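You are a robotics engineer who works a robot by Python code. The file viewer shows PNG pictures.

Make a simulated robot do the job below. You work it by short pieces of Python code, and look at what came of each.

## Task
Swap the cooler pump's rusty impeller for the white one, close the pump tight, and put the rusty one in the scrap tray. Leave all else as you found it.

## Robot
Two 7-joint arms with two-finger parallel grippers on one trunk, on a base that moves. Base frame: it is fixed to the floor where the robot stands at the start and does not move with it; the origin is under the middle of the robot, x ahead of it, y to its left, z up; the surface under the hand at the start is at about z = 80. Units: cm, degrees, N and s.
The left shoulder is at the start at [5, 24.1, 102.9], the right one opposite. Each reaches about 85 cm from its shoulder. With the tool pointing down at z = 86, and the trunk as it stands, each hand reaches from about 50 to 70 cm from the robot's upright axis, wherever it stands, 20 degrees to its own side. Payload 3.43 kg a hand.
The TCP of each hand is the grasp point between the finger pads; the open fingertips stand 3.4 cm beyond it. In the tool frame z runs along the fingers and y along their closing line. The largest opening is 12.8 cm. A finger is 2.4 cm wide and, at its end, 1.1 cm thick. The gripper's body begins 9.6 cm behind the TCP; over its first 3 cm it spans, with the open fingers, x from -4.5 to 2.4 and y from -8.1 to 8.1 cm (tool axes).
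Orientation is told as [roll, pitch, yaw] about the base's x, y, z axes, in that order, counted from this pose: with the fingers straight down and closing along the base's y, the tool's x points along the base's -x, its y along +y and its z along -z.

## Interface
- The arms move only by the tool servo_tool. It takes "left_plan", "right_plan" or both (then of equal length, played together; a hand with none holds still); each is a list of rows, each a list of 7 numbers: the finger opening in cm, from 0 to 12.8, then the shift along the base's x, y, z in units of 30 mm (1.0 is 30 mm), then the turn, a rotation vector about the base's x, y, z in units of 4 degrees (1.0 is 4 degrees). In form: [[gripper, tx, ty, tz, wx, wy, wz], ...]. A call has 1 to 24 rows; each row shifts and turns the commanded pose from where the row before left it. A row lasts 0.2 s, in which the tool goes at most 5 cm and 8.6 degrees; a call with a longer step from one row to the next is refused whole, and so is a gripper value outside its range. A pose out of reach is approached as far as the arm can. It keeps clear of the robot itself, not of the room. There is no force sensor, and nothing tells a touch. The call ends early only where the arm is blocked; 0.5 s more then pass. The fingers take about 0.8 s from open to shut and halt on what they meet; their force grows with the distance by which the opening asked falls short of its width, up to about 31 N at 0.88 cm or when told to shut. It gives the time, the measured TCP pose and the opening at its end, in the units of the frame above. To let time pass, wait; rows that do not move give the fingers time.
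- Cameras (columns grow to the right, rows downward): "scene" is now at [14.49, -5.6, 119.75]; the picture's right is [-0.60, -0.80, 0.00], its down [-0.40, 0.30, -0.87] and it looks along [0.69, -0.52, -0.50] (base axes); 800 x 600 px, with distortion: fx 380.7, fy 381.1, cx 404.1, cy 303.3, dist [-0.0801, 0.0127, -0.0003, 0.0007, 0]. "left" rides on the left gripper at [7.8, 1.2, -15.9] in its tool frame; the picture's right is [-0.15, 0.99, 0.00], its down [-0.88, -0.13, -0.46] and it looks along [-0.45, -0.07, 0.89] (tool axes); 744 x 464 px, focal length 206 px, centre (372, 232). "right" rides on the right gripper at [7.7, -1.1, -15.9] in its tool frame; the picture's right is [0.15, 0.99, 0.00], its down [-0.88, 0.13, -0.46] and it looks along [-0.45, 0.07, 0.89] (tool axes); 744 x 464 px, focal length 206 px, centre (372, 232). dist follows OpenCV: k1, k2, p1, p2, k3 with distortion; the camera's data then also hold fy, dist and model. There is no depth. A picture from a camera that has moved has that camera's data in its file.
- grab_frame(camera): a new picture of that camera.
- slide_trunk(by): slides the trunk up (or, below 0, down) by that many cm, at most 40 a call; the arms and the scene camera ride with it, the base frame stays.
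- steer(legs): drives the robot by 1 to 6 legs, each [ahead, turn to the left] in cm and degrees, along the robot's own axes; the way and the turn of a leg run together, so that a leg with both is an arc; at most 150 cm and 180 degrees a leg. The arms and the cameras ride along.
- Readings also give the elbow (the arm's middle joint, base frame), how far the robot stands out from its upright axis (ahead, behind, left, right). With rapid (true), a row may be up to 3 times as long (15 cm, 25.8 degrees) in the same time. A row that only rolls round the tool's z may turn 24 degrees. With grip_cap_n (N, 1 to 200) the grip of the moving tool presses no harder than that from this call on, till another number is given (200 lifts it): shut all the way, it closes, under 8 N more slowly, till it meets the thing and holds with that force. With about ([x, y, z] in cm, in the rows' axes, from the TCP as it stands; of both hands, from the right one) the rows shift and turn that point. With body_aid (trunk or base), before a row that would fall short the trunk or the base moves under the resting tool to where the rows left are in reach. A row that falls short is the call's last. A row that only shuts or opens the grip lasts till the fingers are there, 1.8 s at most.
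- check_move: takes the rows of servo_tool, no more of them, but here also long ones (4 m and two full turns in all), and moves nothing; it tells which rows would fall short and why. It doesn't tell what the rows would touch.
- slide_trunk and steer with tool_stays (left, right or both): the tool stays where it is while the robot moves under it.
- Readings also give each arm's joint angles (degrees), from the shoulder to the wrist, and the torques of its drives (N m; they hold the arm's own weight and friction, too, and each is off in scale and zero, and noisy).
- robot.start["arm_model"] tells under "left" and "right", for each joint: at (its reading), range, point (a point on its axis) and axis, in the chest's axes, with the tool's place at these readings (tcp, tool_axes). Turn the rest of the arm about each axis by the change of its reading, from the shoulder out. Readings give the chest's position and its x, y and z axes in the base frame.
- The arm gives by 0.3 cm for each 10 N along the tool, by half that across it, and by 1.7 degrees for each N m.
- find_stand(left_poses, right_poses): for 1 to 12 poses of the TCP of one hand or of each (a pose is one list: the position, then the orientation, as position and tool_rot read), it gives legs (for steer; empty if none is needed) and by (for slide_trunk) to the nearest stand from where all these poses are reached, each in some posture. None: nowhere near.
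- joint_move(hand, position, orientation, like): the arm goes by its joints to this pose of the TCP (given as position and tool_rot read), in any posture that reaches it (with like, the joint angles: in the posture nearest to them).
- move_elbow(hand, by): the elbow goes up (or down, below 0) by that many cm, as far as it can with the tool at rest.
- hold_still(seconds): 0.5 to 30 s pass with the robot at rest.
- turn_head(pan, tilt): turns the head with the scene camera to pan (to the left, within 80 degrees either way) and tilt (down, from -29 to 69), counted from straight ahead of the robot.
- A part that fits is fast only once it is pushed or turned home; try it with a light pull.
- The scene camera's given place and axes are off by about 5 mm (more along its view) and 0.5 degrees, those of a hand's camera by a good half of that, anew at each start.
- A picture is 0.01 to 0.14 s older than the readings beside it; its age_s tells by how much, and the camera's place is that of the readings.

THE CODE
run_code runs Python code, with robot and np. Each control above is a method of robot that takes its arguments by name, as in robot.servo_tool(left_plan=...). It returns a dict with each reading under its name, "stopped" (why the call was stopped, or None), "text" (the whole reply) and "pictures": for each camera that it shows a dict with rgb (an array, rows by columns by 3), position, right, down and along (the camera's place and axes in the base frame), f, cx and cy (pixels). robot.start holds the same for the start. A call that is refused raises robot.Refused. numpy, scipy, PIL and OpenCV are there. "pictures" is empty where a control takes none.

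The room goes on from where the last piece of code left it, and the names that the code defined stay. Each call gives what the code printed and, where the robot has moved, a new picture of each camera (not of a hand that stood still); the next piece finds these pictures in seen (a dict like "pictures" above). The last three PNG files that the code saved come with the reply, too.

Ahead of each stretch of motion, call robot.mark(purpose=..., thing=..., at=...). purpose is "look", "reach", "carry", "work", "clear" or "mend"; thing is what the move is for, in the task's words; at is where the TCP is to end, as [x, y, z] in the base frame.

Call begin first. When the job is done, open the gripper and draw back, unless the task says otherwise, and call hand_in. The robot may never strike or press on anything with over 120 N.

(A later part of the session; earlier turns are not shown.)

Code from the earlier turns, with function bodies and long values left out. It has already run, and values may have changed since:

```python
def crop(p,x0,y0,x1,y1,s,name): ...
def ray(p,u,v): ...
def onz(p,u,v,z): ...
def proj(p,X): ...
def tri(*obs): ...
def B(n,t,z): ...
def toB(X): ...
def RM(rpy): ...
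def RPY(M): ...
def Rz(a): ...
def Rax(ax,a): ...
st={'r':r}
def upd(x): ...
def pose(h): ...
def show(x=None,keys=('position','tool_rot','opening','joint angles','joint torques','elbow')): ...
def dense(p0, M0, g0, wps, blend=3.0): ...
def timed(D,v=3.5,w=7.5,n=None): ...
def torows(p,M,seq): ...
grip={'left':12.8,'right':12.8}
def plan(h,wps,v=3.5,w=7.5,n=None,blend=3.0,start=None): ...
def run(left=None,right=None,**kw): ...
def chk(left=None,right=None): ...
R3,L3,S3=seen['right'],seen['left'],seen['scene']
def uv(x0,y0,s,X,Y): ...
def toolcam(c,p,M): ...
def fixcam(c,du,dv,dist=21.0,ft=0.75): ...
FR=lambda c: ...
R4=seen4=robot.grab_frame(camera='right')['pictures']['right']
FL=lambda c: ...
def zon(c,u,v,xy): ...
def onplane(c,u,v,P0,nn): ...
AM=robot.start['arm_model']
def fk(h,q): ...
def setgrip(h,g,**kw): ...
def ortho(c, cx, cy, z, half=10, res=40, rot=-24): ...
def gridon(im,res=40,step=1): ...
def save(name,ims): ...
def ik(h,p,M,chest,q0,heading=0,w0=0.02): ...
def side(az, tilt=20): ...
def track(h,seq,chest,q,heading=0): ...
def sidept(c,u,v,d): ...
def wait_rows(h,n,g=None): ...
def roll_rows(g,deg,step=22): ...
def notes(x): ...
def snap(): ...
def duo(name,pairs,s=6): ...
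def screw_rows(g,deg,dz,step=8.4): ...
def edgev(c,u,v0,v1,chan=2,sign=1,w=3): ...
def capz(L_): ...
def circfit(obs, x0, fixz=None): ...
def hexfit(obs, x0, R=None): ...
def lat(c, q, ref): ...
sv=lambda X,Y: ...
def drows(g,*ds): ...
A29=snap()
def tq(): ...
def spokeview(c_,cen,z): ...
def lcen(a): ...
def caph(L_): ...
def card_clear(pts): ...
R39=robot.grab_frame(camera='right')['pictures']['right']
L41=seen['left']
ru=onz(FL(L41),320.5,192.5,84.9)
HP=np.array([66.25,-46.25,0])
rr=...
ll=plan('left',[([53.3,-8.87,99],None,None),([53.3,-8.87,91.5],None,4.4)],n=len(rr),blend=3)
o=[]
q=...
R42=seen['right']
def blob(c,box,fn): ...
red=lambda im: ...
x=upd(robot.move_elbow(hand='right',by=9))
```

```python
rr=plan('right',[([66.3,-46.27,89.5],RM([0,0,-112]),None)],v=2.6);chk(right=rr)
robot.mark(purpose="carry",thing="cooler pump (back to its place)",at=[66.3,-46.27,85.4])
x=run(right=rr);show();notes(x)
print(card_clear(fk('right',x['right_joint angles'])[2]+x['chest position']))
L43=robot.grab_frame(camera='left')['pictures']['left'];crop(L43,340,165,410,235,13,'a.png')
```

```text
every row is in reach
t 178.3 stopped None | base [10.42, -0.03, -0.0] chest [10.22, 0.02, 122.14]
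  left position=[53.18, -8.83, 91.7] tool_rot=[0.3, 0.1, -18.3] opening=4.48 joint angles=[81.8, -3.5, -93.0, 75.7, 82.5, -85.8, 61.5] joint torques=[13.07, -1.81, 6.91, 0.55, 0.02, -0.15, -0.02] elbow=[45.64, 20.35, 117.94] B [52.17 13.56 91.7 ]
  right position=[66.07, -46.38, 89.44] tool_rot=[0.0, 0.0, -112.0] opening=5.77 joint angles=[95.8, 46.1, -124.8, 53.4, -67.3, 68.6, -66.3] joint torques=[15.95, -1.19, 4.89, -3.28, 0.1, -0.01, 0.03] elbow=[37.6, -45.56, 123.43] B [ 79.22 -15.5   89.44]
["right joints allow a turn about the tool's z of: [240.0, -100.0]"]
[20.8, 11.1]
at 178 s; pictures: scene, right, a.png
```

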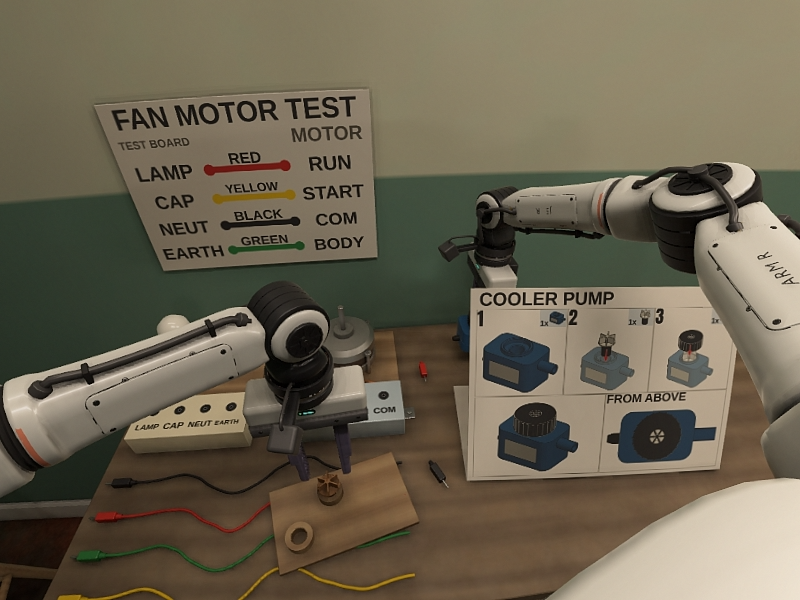

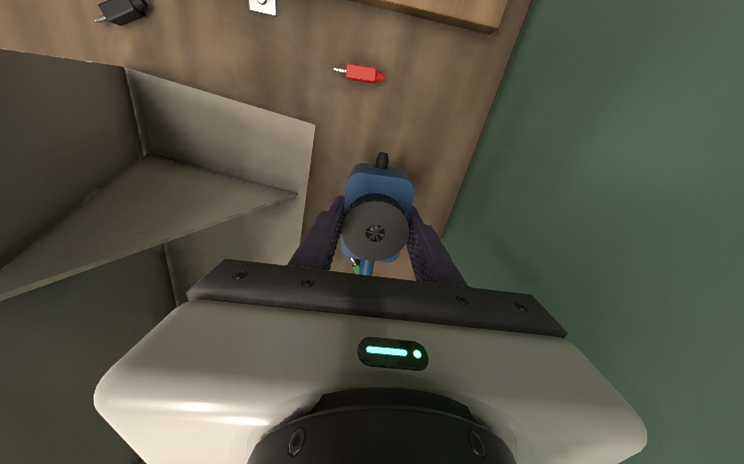

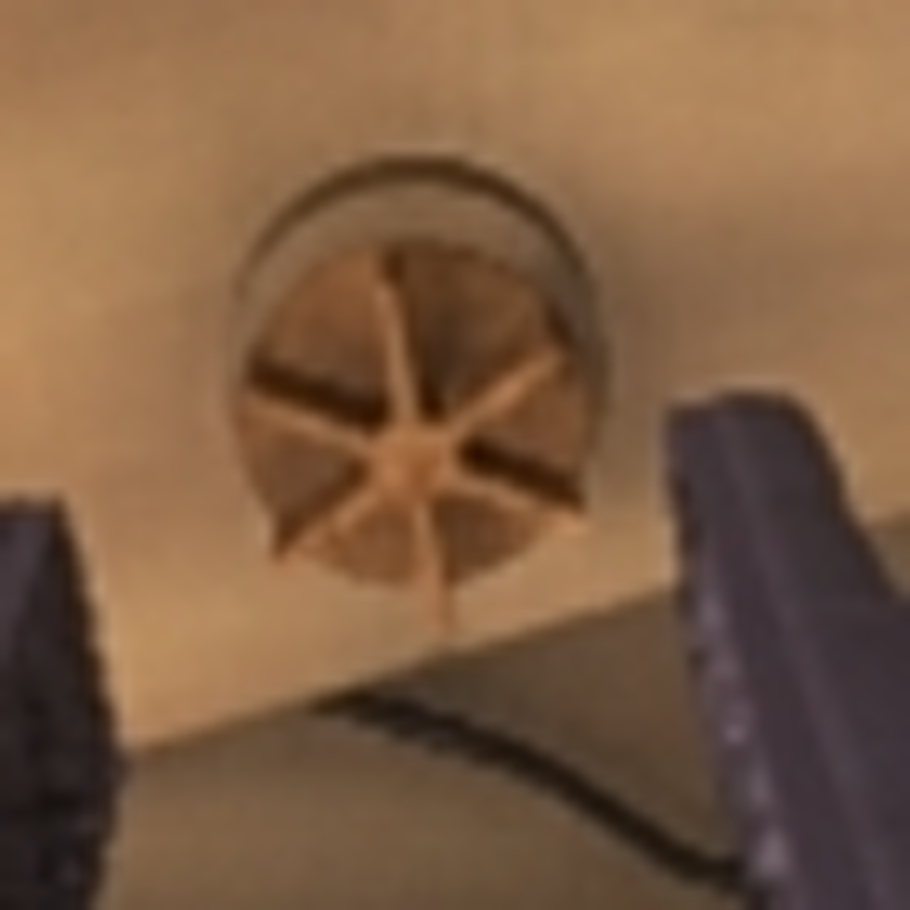

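```python
ru=onz(FL(L43),*uv(340,165,13,415,463),84.9);print(ru,tri((FL(L43),*uv(340,165,13,415,463)),(FL(L41),320.5,192.5)))
rr=plan('right',[([66.25,-46.27,86.0],None,None)],n=4)+drows(0,(0,0,-0.35),(0,0,-0.3))
ll=plan('left',[([ru[0],ru[1],89.2],RM([0,0,-18]),None),([ru[0],ru[1],87.3],None,None)],n=6,blend=0.5)
x=run(left=ll,right=rr);show();notes(x)
print(card_clear(fk('right',x['right_joint angles'])[2]+x['chest position']))
R44,L44=snap();crop(L44,335,175,405,245,12,'a.png')
crop(np.hstack([R39['rgb'][140:280,315:435],R44['rgb'][140:280,315:435]]),0,0,240,140,5,'b.png')
```

```text
[53.1  -8.58 84.9 ] (array([53.5 , -8.75, 83.35]), [0.09, 0.09])
t 179.9 stopped None | base [10.41, -0.03, -0.0] chest [10.18, 0.05, 122.15]
  left position=[52.95, -8.64, 87.13] tool_rot=[-0.2, -0.2, -17.6] opening=4.48 joint angles=[77.2, -3.4, -95.5, 73.9, 78.9, -81.7, 61.0] joint torques=[12.83, -2.21, 6.56, 0.8, -0.05, -0.03, -0.04] elbow=[45.18, 20.32, 115.43] B [51.89 13.64 87.13]
  right position=[66.32, -46.13, 85.49] tool_rot=[0.0, 0.0, -112.0] opening=5.77 joint angles=[89.8, 43.7, -123.6, 49.0, -66.4, 65.1, -68.0] joint torques=[15.3, -0.19, 3.37, -2.68, -0.09, 0.04, 0.14] elbow=[38.44, -44.49, 121.25] B [ 79.35 -15.17  85.49]
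["left joints allow a turn about the tool's z of: [230.0, -110.0]", "right joints allow a turn about the tool's z of: [240.0, -100.0]"]
[18.8, 8.0]
at 180 s; pictures: scene, right, left, a.png, b.png
```

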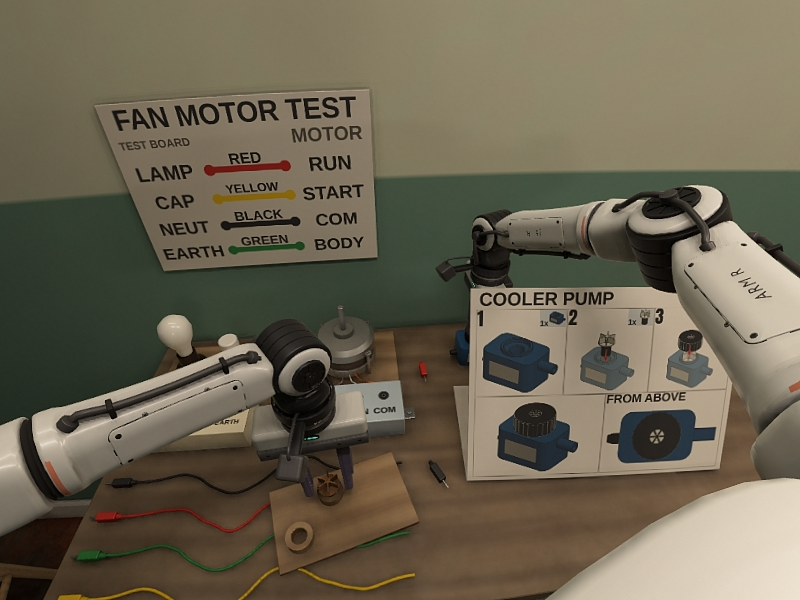

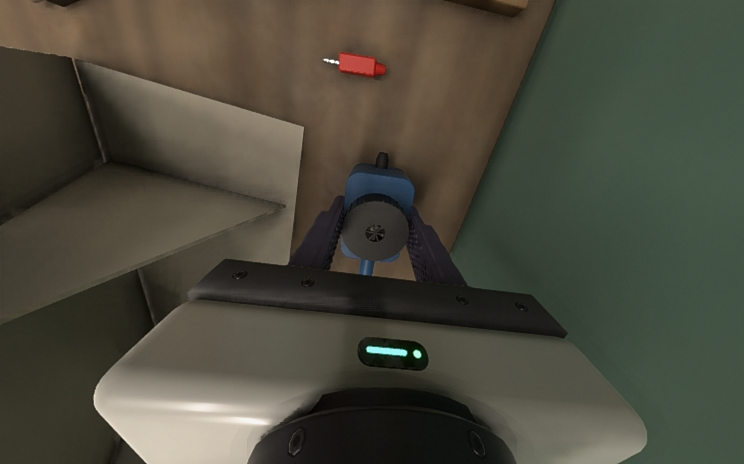

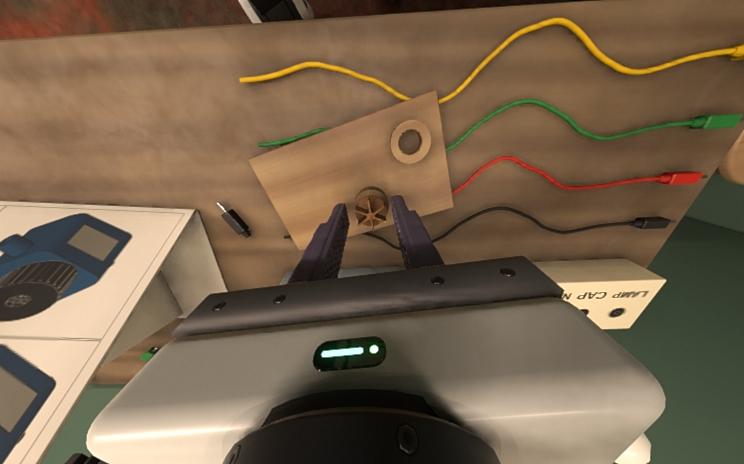

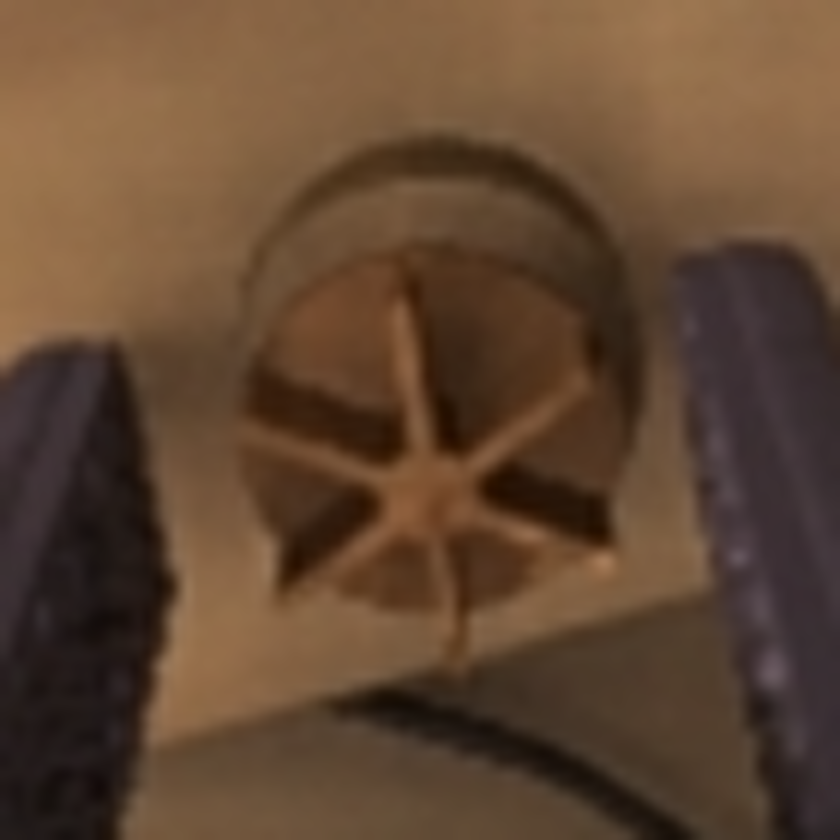

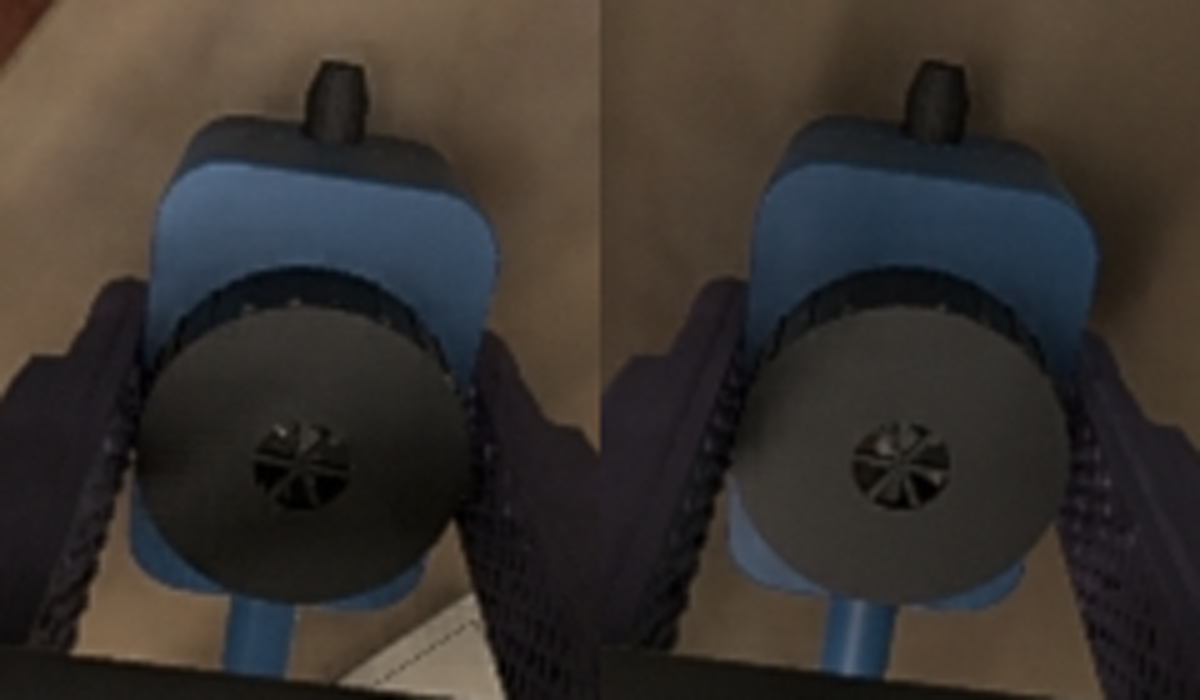

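```python
robot.mark(purpose="clear",thing="cooler pump",at=list(pose('right')[0]))
setgrip('right',7.8)
robot.mark(purpose="reach",thing="rusty impeller",at=list(pose('left')[0]))
run(left=drows(4.2,(0.1,0.1,0.05)));setgrip('left',0,grip_cap_n=16);show()
R45,L45=snap();crop(L45,335,175,405,245,10,'a.png')
print('cabinet',[toB(onz(R3,*q,0)) for q in((103,241),(135,305),(40,262),(0,275),(130,320))])
save('b.png',[gridon(ortho(R3,*B(-20,-80,0)[:2],0,110,4),4,20),gridon(ortho(A29[0],*B(-20,-80,0)[:2],0,110,4),4,20)])
```

```text
t 182.4 stopped None | base [10.42, -0.03, -0.0] chest [10.19, 0.05, 122.14]
  left position=[53.2, -8.61, 87.13] tool_rot=[-0.3, -0.4, -17.7] opening=3.15 joint angles=[77.3, -3.3, -95.4, 73.7, 78.9, -81.7, 60.6] joint torques=[13.13, -1.91, 6.78, 1.0, 0.01, -0.1, -0.01] elbow=[45.25, 20.55, 115.21] B [52.1  13.77 87.13]
  right position=[66.11, -46.22, 85.44] tool_rot=[0.0, -0.1, -112.0] opening=7.77 joint angles=[89.6, 43.6, -123.6, 48.9, -66.4, 65.0, -68.0] joint torques=[14.34, 0.13, 3.46, -2.56, 0.02, 0.05, 0.08] elbow=[38.44, -44.49, 121.25] B [ 79.19 -15.33  85.44]
cabinet [array([-109.69, -115.25,    0.  ]), array([-110.6 , -181.26,    0.  ]), array([-166.93, -143.04,    0.  ]), array([-206.6 , -162.04,    0.  ]), array([-122.35, -202.41,    0.  ])]
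at 182 s; pictures: scene, right, left, a.png, b.png
```

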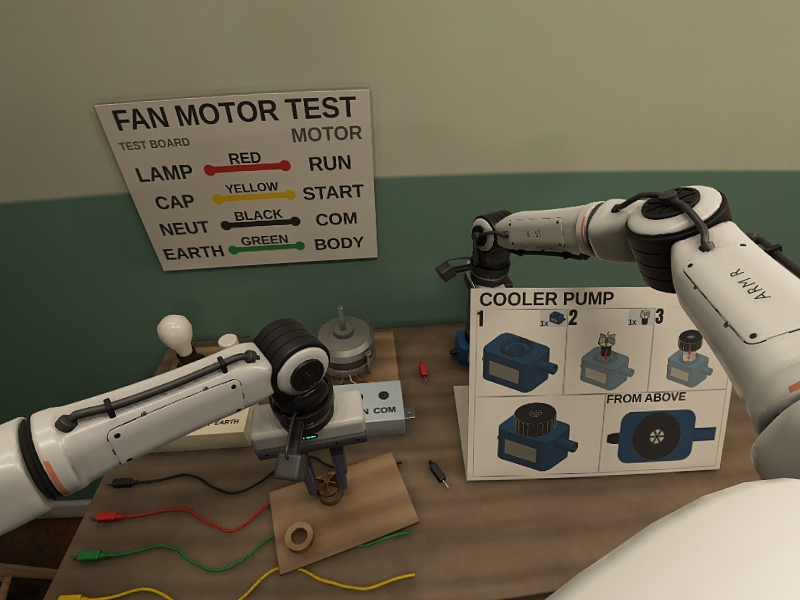

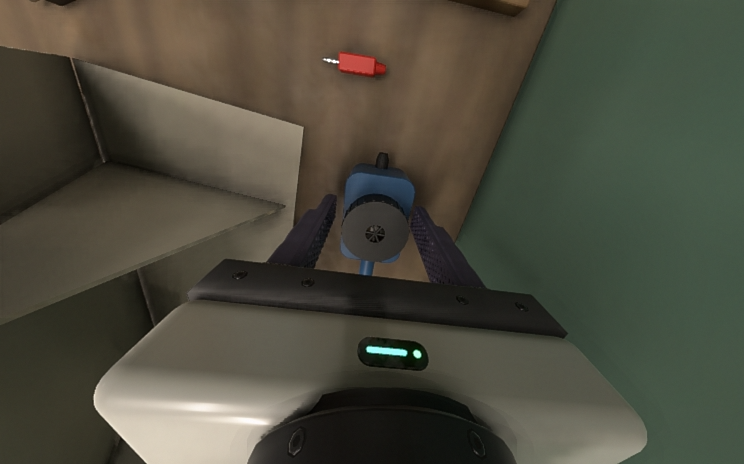

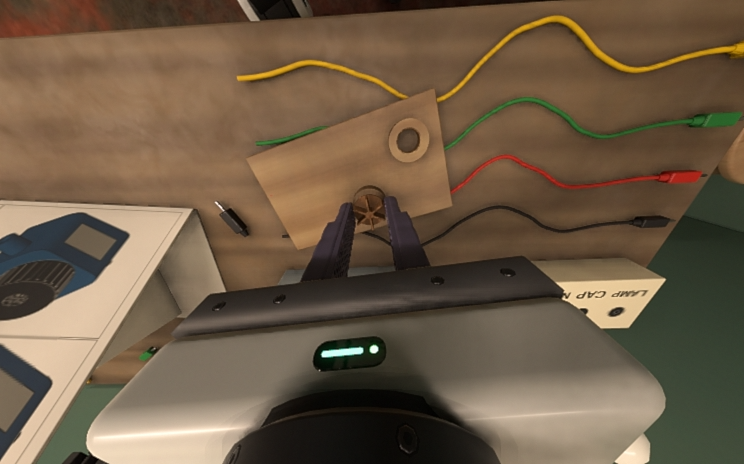

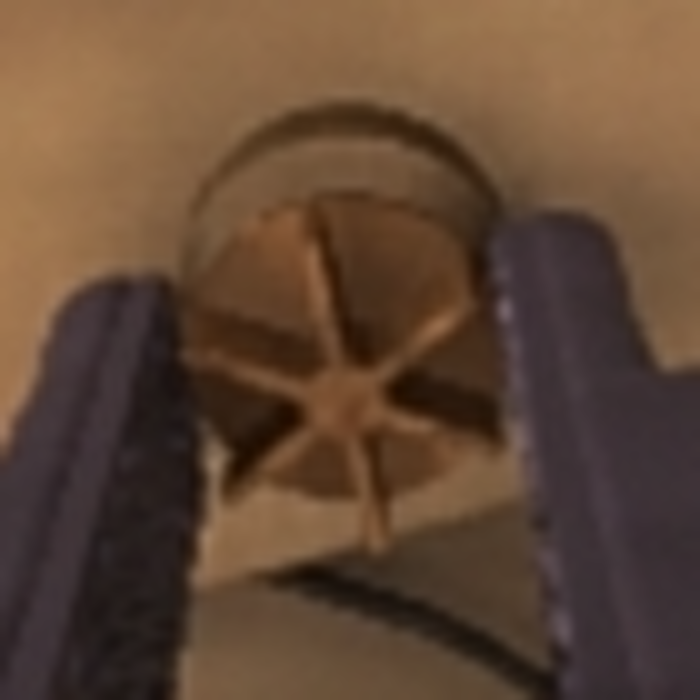

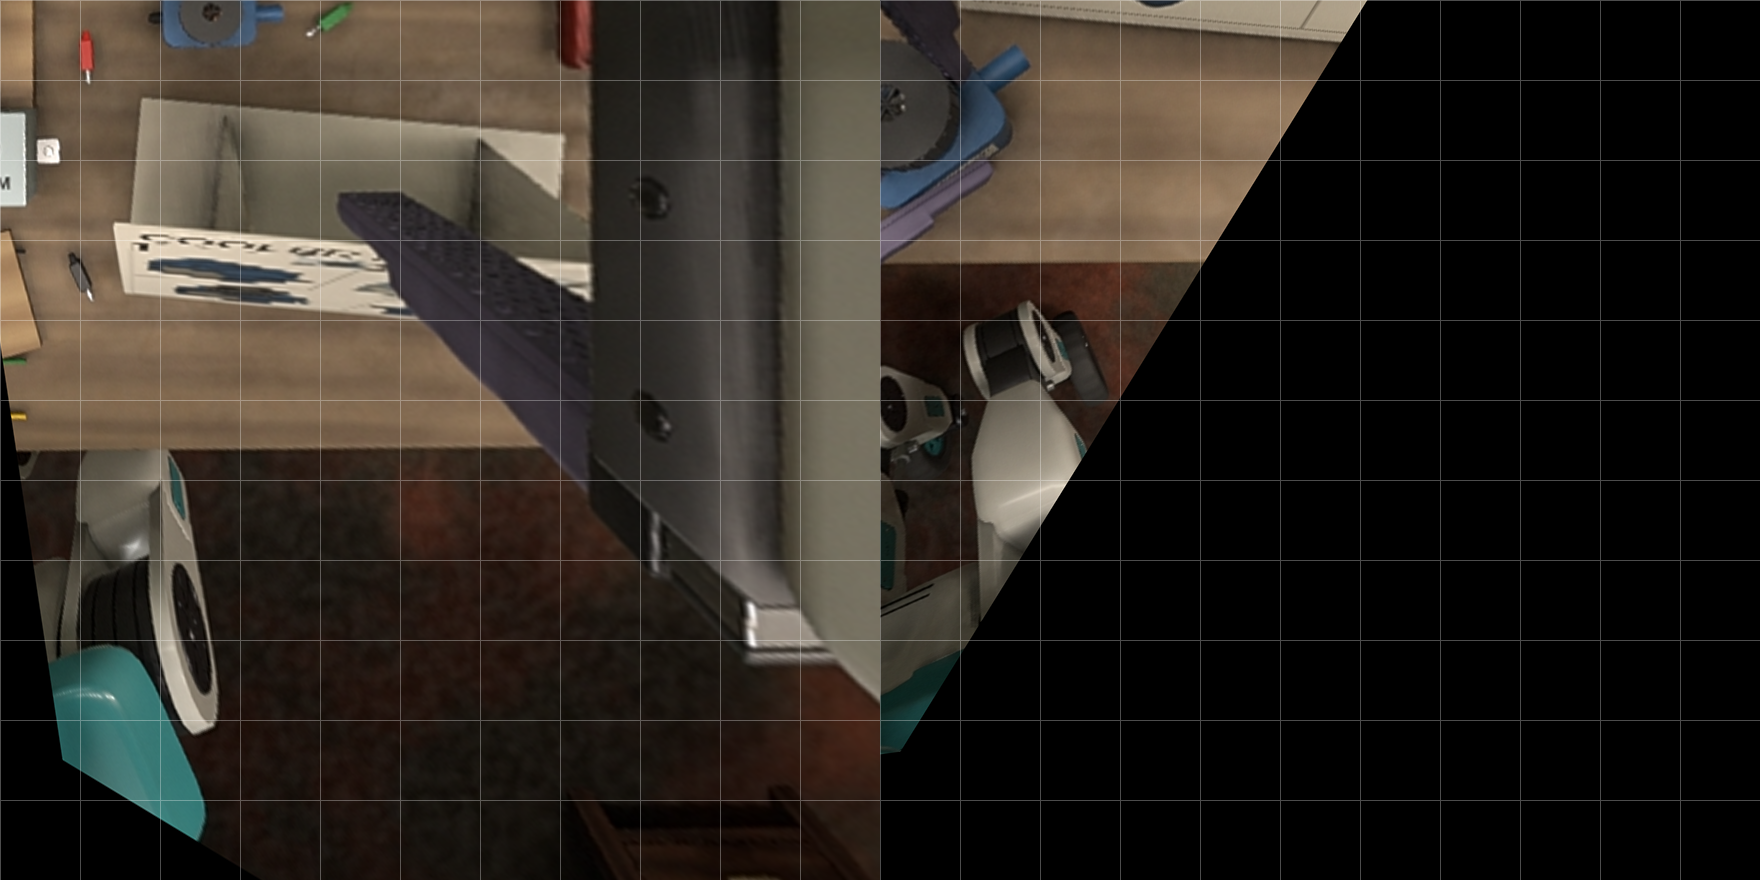

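```python
import inspect
show()
print(st['r']['text'])
s=robot.grab_frame(camera='scene'); l=robot.grab_frame(camera='left'); r=robot.grab_frame(camera='right')
from PIL import Image
Image.fromarray(s['pictures']['scene']['rgb']).save('s.png')
Image.fromarray(l['pictures']['left']['rgb']).resize((1488,928),Image.LANCZOS).save('l.png')
Image.fromarray(r['pictures']['right']['rgb']).resize((1488,928),Image.LANCZOS).save('r.png')
print(l['text'])
```

```text
t 182.4 stopped None | base [10.42, -0.03, -0.0] chest [10.19, 0.05, 122.14]
  left position=[53.2, -8.61, 87.13] tool_rot=[-0.3, -0.4, -17.7] opening=3.15 joint angles=[77.3, -3.3, -95.4, 73.7, 78.9, -81.7, 60.6] joint torques=[13.13, -1.91, 6.78, 1.0, 0.01, -0.1, -0.01] elbow=[45.25, 20.55, 115.21] B [52.1  13.77 87.13]
  right position=[66.11, -46.22, 85.44] tool_rot=[0.0, -0.1, -112.0] opening=7.77 joint angles=[89.6, 43.6, -123.6, 48.9, -66.4, 65.0, -68.0] joint torques=[14.34, 0.13, 3.46, -2.56, 0.02, 0.05, 0.08] elbow=[38.44, -44.49, 121.25] B [ 79.19 -15.33  85.44]
time_s: 182.4
left_position: [53.2, -8.61, 87.13]
left_tool_rot: [-0.3, -0.4, -17.7]
left_opening: 3.15
left_joint angles: [77.3, -3.3, -95.4, 73.7, 78.9, -81.7, 60.6]
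left_joint torques: [13.13, -1.91, 6.78, 1.0, 0.01, -0.1, -0.01]
left_elbow: [45.25, 20.55, 115.21]
right_position: [66.11, -46.22, 85.44]
right_tool_rot: [0.0, -0.1, -112.0]
right_opening: 7.77
right_joint angles: [89.6, 43.6, -123.6, 48.9, -66.4, 65.0, -68.0]
right_joint torques: [14.34, 0.13, 3.46, -2.56, 0.02, 0.05, 0.08]
right_elbow: [38.44, -44.49, 121.25]
left joints allow a turn about the tool's z of: [230.0, -110.0]
trunk travel left (down, up): [-39.7, 0.4]
robot x, y, heading: [10.42, -0.03, -0.0]
stands out: [63.0, 28.0, 29.5, 51.6]
chest position: [10.19, 0.05, 122.14]
chest axes: [[1.0, -0.0008, 0.0], [0.0008, 1.0, 0.0], [0.0, 0.0, 1.0]]
head pan, tilt: [-29.9, 38.0]
taken
at 182 s; pictures: s.png, l.png, r.png
```

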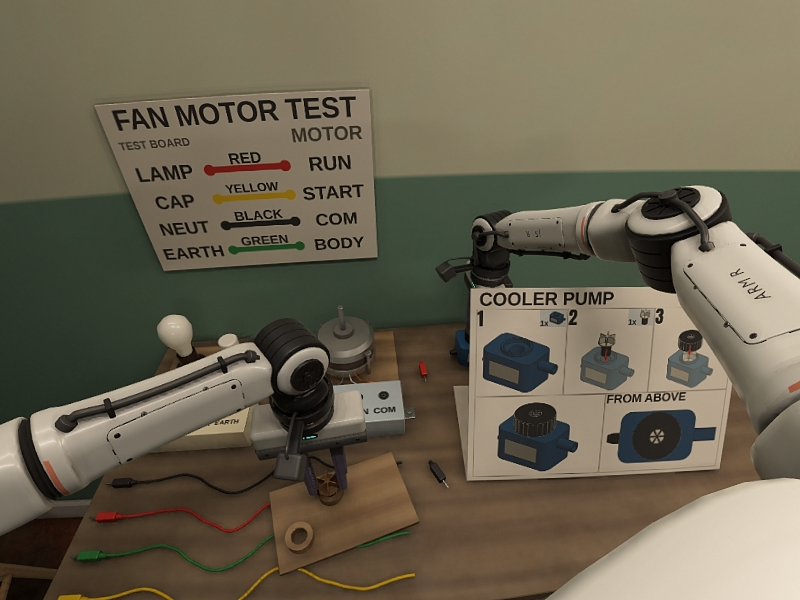

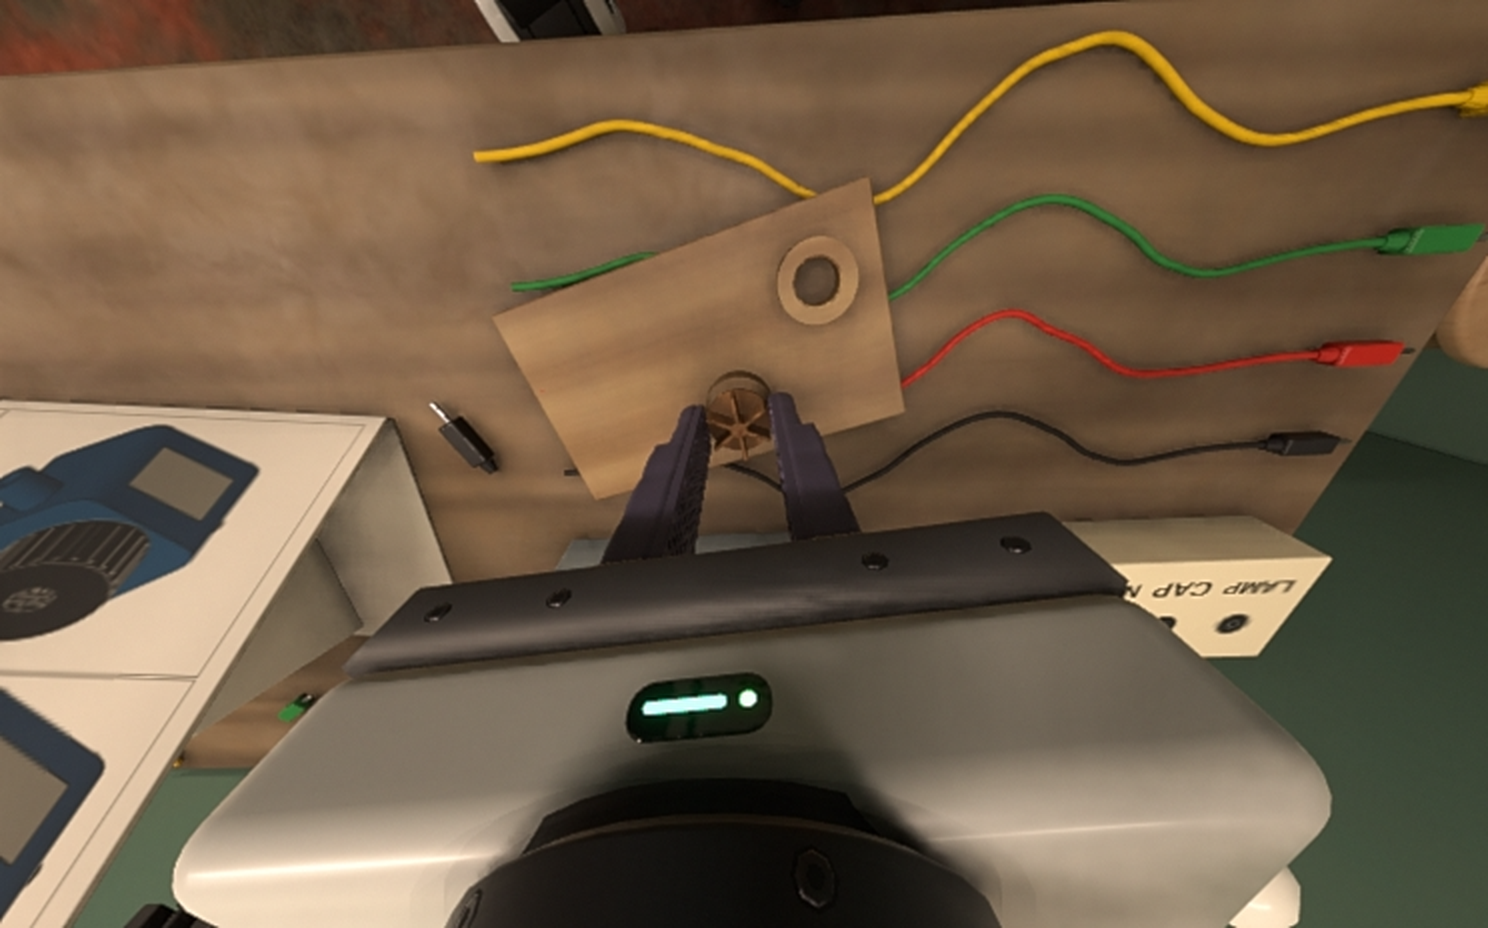

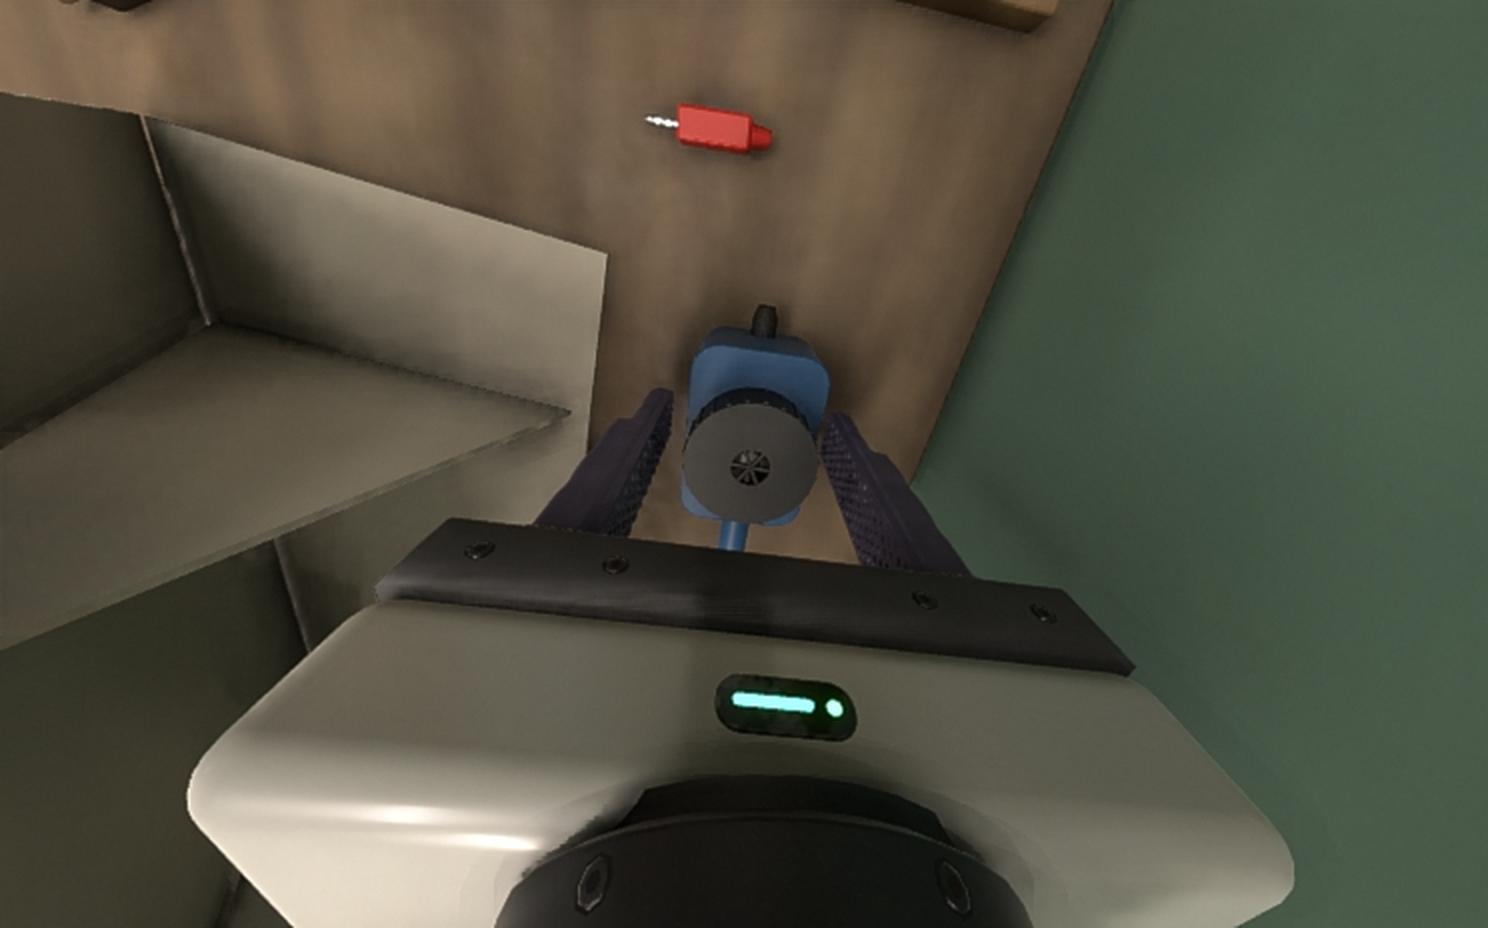

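```python
L=l['pictures']['left']
crop(L,335,170,405,240,12,'a.png')
print(grip)
print(AM['left']['range'],AM['right']['range'])
```

```text
{'left': 0, 'right': 7.8}
[[-66.0, 170.0], [-23.0, 147.0], [-147.0, 147.0], [2.0, 144.0], [-164.0, 164.0], [-115.0, 115.0], [-172.0, 172.0]] [[-66.0, 170.0], [-23.0, 147.0], [-147.0, 147.0], [2.0, 144.0], [-164.0, 164.0], [-115.0, 115.0], [-172.0, 172.0]]
at 182 s; pictures: a.png
```

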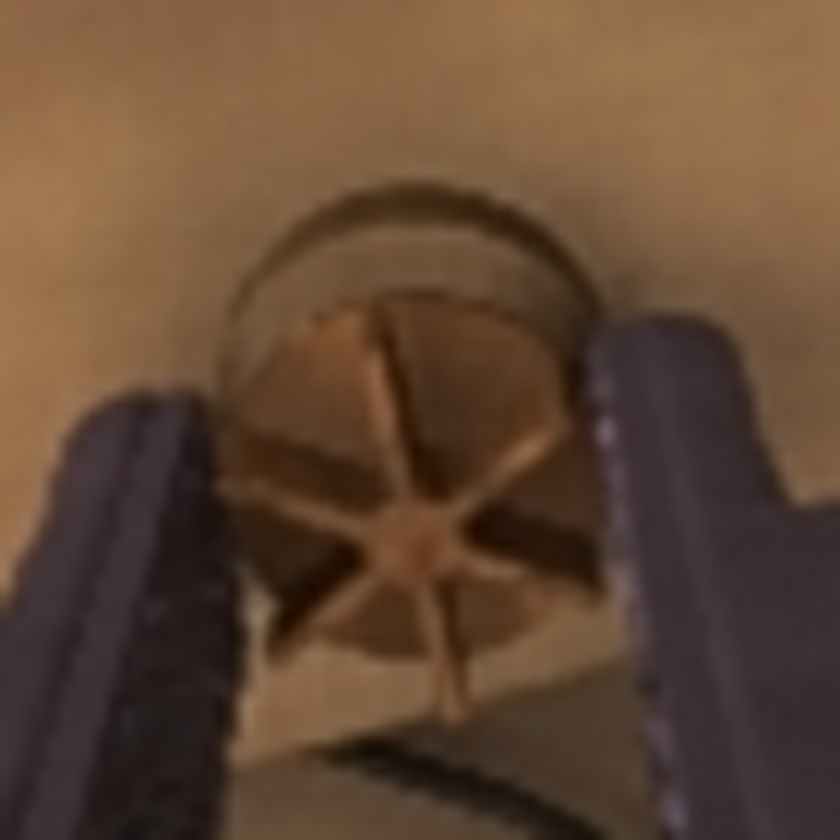

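```python
r0=st['r'];chest=np.array(r0['chest position'])
qR=np.array(r0['right_joint angles']);qL=np.array(r0['left_joint angles'])
pR,MR=pose('right');pL,ML=pose('left')
wR=[(pR+[0,0,10],None,None),(np.r_[pR[:2],112],None,None),(B(72,-15.5,116.5),None,None),(B(58,-16,116.5),RM([0,0,-85]),None),(np.array([50,-27,112]),RM([0,0,-55]),None)]
seq=timed(dense(pR,MR,7.8,wR,3.0),4.0,7.5)
q=qR
for p_,M_,g in seq:
    q,e,m,pts=ik('right',p_,M_,chest,q)
    print(q.round(0),round(e,2),round(m),toB(p_).round(1),card_clear(pts))
print()
wL=[(pL+[0,0,12],None,None),(np.array([50,28,106]),RM([0,0,20]),None)]
seq=timed(dense(pL,ML,0,wL,4.0),3.5,7.5)
q=track('left',seq,chest,qL)
print(robot.find_stand(left_poses=[[*B(79,-54.5,87.5),0,0,-24]])['text'])
```

```text
[  92.   45. -124.   51.  -67.   66.  -67.] 0.0 23 [ 79.2 -15.3  86.8] [19.5, 9.0]
[  96.   46. -124.   54.  -68.   69.  -66.] 0.0 23 [ 79.2 -15.3  89.6] [20.9, 11.1]
[ 101.   47. -124.   56.  -69.   73.  -65.] 0.0 23 [ 79.2 -15.3  93.4] [22.6, 14.0]
[ 105.   48. -124.   57.  -69.   77.  -65.] 0.0 23 [ 79.2 -15.3  97.1] [24.1, 16.9]
[ 109.   48. -124.   57.  -69.   81.  -65.] 0.0 23 [ 79.2 -15.3 100.9] [25.6, 19.8]
[ 113.   47. -123.   55.  -68.   86.  -65.] 0.0 24 [ 79.2 -15.3 104.7] [27.0, 22.5]
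[ 116.   46. -123.   53.  -68.   90.  -66.] 0.0 24 [ 79.2 -15.3 108.4] [28.3, 25.2]
[ 120.   46. -123.   53.  -68.   94.  -66.] 0.0 21 [ 78.3 -15.4 112. ] [29.9, 27.7]
[ 126.   50. -123.   63.  -69.   97.  -60.] 0.0 18 [ 75.4 -15.4 114.4] [31.5, 29.6]
[ 131.   55. -122.   73.  -69.   99.  -55.] 0.0 16 [ 72.  -15.5 116.1] [32.6, 31.0]
[ 135.   60. -122.   83.  -70.  101.  -56.] 0.0 14 [ 68.5 -15.6 116.5] [32.9, 31.5]
[ 139.   65. -121.   93.  -70.  103.  -57.] 0.0 12 [ 64.8 -15.8 116.5] [32.9, 31.7]
[ 142.   69. -120.  102.  -69.  106.  -58.] 0.0 9 [ 61.1 -15.9 116.5] [32.7, 32.0]
[ 143.   71. -119.  108.  -68.  106.  -60.] 0.0 9 [ 58.4 -15.2 116.2] [32.6, 32.2]
[ 141.   69. -118.  111.  -67.  103.  -63.] 0.0 12 [ 57.6 -12.9 115.3] [32.7, 32.3]
[ 138.   65. -118.  112.  -66.   99.  -67.] 0.0 16 [ 57.3 -10.1 114.2] [32.8, 32.2]
[ 135.   61. -117.  112.  -66.   95.  -70.] 0.0 20 [ 57.   -7.4 113.2] [32.8, 31.9]
[ 133.   58. -116.  112.  -66.   93.  -73.] 0.0 22 [ 56.8  -5.3 112.4] [32.8, 31.3]
[ 132.   57. -116.  112.  -66.   92.  -74.] 0.0 23 [ 56.7  -4.3 112. ] [32.8, 31.1]

[ 78.  -3. -95.  74.  80. -83.  61.] 0.0 20 elb [ 45.  20. 116.] tcp [53. -9. 88.]
[ 81.  -3. -93.  76.  81. -85.  62.] 0.0 20 elb [ 46.  21. 117.] tcp [53. -9. 91.]
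[ 84.  -3. -90.  77.  84. -88.  62.] 0.0 20 elb [ 46.  21. 119.] tcp [53. -9. 94.]
[ 87.  -2. -88.  79.  86. -91.  63.] 0.0 21 elb [ 46.  21. 120.] tcp [53. -8. 98.]
[ 89.   3. -86.  84.  88. -93.  67.] 0.0 22 elb [ 46.  24. 121.] tcp [ 53.  -6. 100.]
[ 89.   9. -85.  91.  89. -94.  70.] 0.0 21 elb [ 46.  27. 122.] tcp [ 53.  -2. 100.]
[ 89.  15. -85.  96.  90. -95.  73.] 0.0 20 elb [ 46.  30. 122.] tcp [ 52.   1. 101.]
[ 90.  21. -84. 101.  91. -96.  76.] 0.0 19 elb [ 45.  34. 122.] tcp [ 52.   4. 102.]
[ 90.  27. -83. 105.  92. -96.  77.] 0.0 19 elb [ 44.  37. 122.] tcp [ 52.   8. 102.]
[ 90.  33. -82. 109.  93. -97.  78.] 0.0 18 elb [ 42.  39. 123.] tcp [ 51.  11. 103.]
[ 91.  39. -82. 112.  94. -98.  79.] 0.0 17 elb [ 40.  42. 123.] tcp [ 51.  14. 103.]
[ 91.  45. -81. 114.  95. -99.  79.] 0.0 16 elb [ 38.  45. 123.] tcp [ 51.  18. 104.]
[  92.   51.  -80.  115.   96. -100.   78.] 0.0 15 elb [ 36.  47. 123.] tcp [ 51.  21. 105.]
[  92.   56.  -79.  116.   96. -101.   76.] 0.0 14 elb [ 34.  49. 123.] tcp [ 50.  24. 105.]
[  92.   60.  -79.  116.   97. -101.   75.] 0.0 14 elb [ 32.  50. 123.] tcp [ 50.  27. 106.]
[  93.   62.  -79.  116.   97. -102.   74.] 0.0 13 elb [ 31.  51. 123.] tcp [ 50.  28. 106.]
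legs: [[0.0, 63.4], [-50.31, 0.0], [0.0, -153.4]]
by: -10.0
at 182 s; pictures: scene
```

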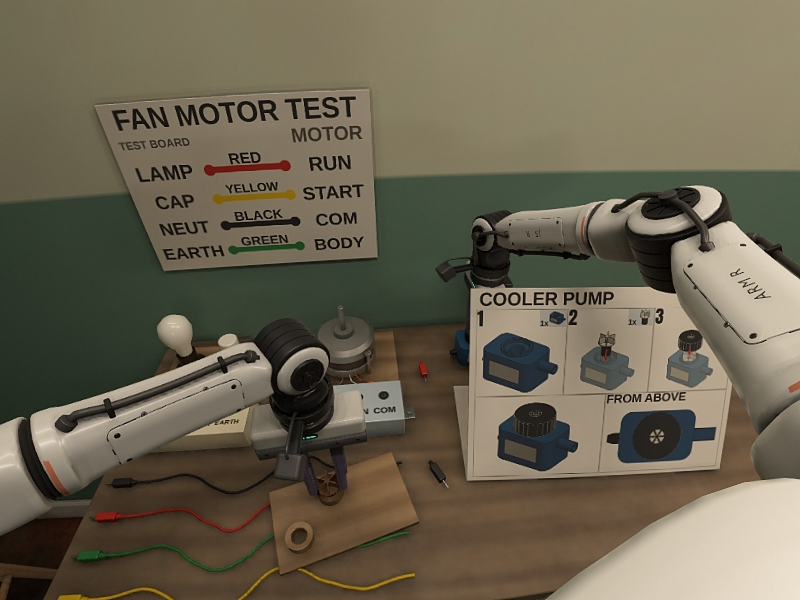

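```python
robot.mark(purpose='clear',thing='cooler pump',at=[float(pR[0]),float(pR[1]),100.0])
rr=drows(7.8,(0,0,0.8),(0,0,1.8),(0,0,2.6),(0,0,3.2),(0,0,3.2),(0,0,2.2),(0,0,0.8))
ll=drows(0,(0,0,0),(0,0,0),(0,0,0),(0,0,0.2),(0,0,0.45),(0,0,0.55),(0,0,0.3))
x=run(left=ll,right=rr);show(x)
a,b=snap()
crop(b,335,170,405,240,12,'a.png')
crop(a,300,130,450,300,6,'b.png')
```

```text
t 185.0 stopped None | base [10.42, -0.03, -0.0] chest [10.19, 0.05, 122.14]
  left position=[53.1, -8.41, 88.67] tool_rot=[-0.3, -0.4, -17.7] opening=3.15 joint angles=[78.5, -2.8, -94.2, 75.1, 79.7, -83.2, 61.2] joint torques=[13.21, -1.84, 6.89, 1.03, 0.02, -0.11, -0.02] elbow=[45.47, 20.66, 115.83] B [51.93 13.91 88.67]
  right position=[66.05, -46.1, 99.91] tool_rot=[0.0, -0.1, -112.0] opening=7.77 joint angles=[107.0, 48.3, -121.8, 56.8, -70.1, 80.9, -64.3] joint torques=[13.51, -2.42, 4.45, -2.23, 0.0, 0.0, 0.09] elbow=[36.78, -45.93, 127.72] B [ 79.09 -15.25  99.91]
at 185 s; pictures: scene, right, left, a.png, b.png
```

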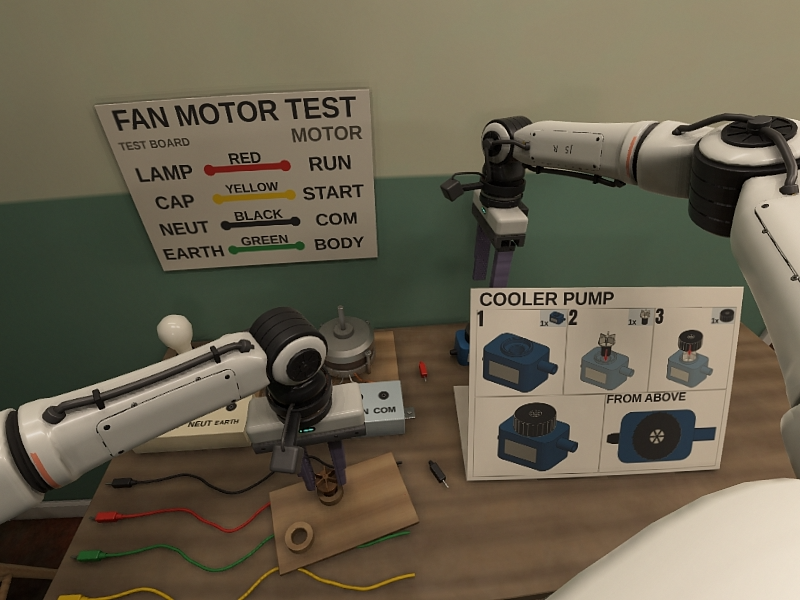

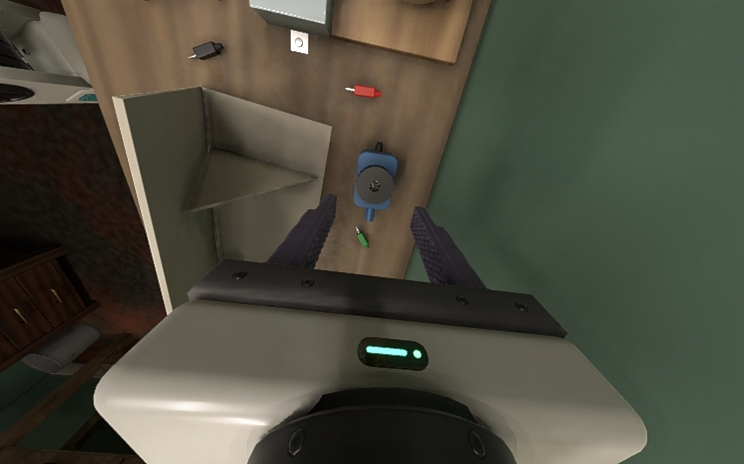

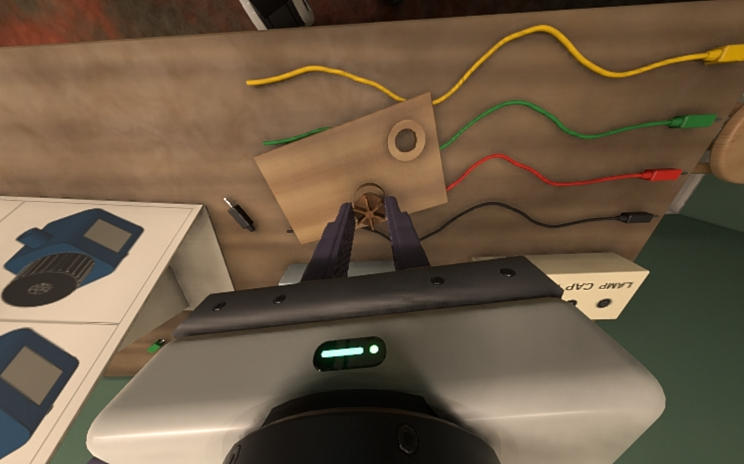

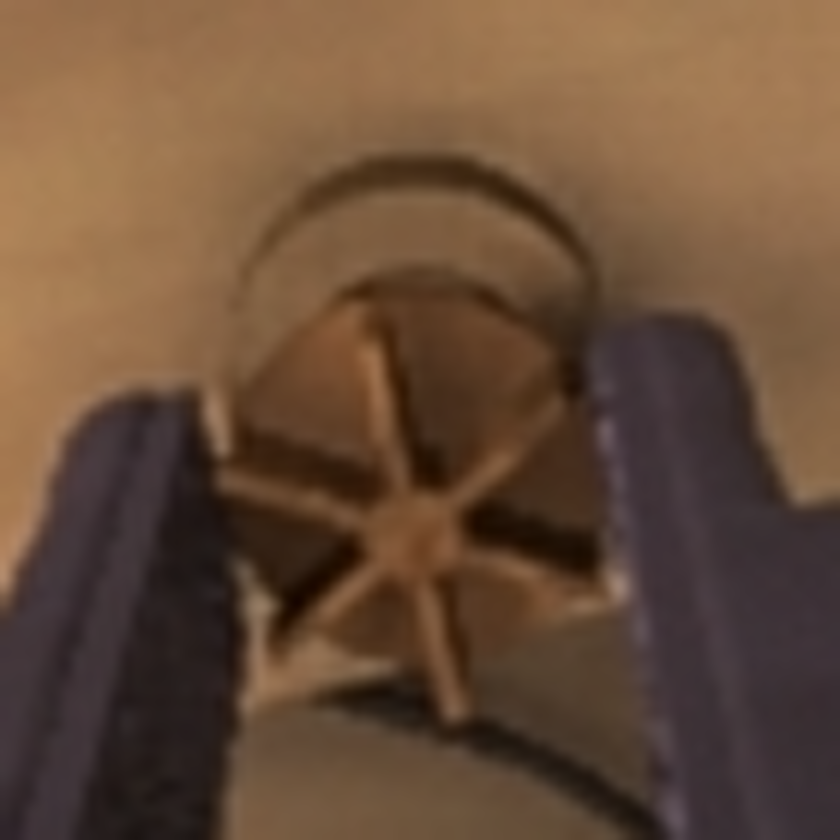

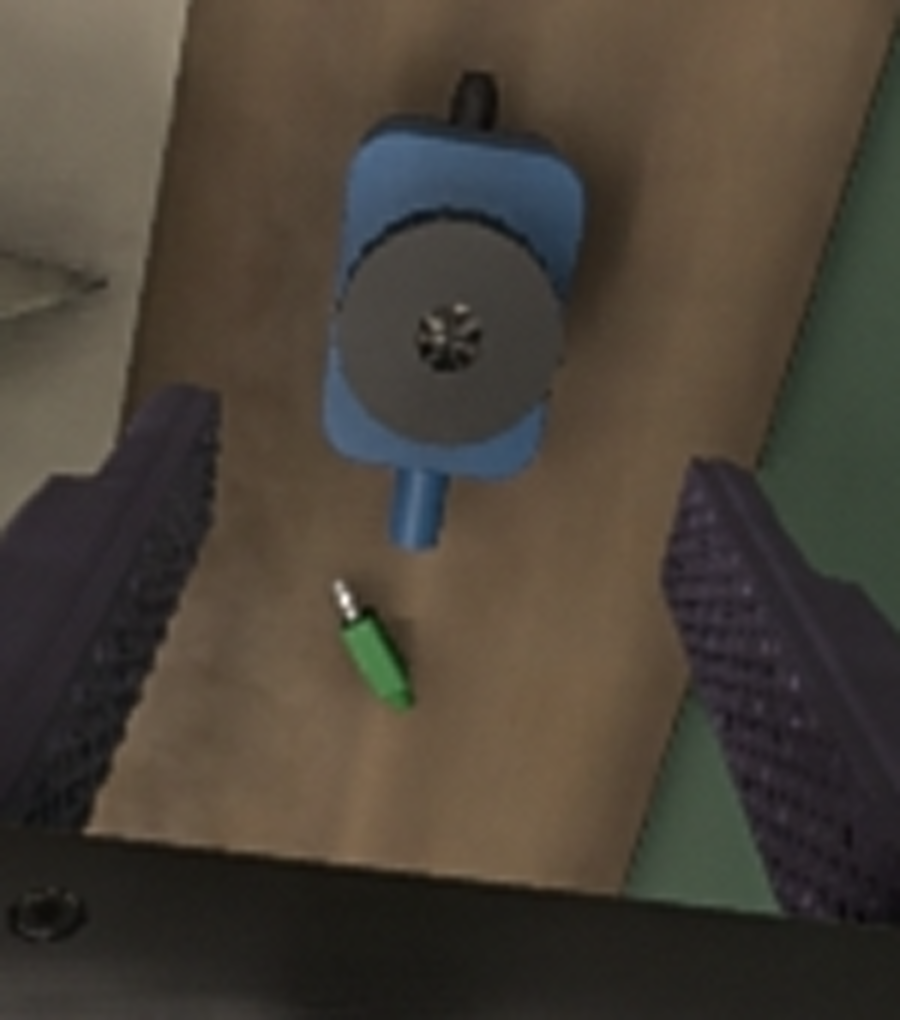

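```python
pR,MR=pose('right');pL,ML=pose('left')
wR=[(np.r_[pR[:2],112],None,None),(B(72,-15.5,116.5),None,None),(B(62,-15.5,116.0),RM([0,0,-95]),None),(B(55,-14,113),RM([0,0,-75]),None)]
wL=[(pL+[0,0,10],None,None),(np.array([50,28,105]),RM([0,0,20]),None)]
ll=plan('left',wL,v=3.6,blend=4.0);rr=plan('right',wR,n=len(ll),blend=3.0)
print(len(ll),max(np.linalg.norm(r_[1:4])*3 for r_ in rr),max(np.linalg.norm(r_[4:])*4 for r_ in rr))
c=robot.check_move(left_plan=ll,right_plan=rr);print(c['text'])
```

```text
15 2.950883572121029 6.323321940259496
every row is in reach
at 185 s; pictures: scene
```

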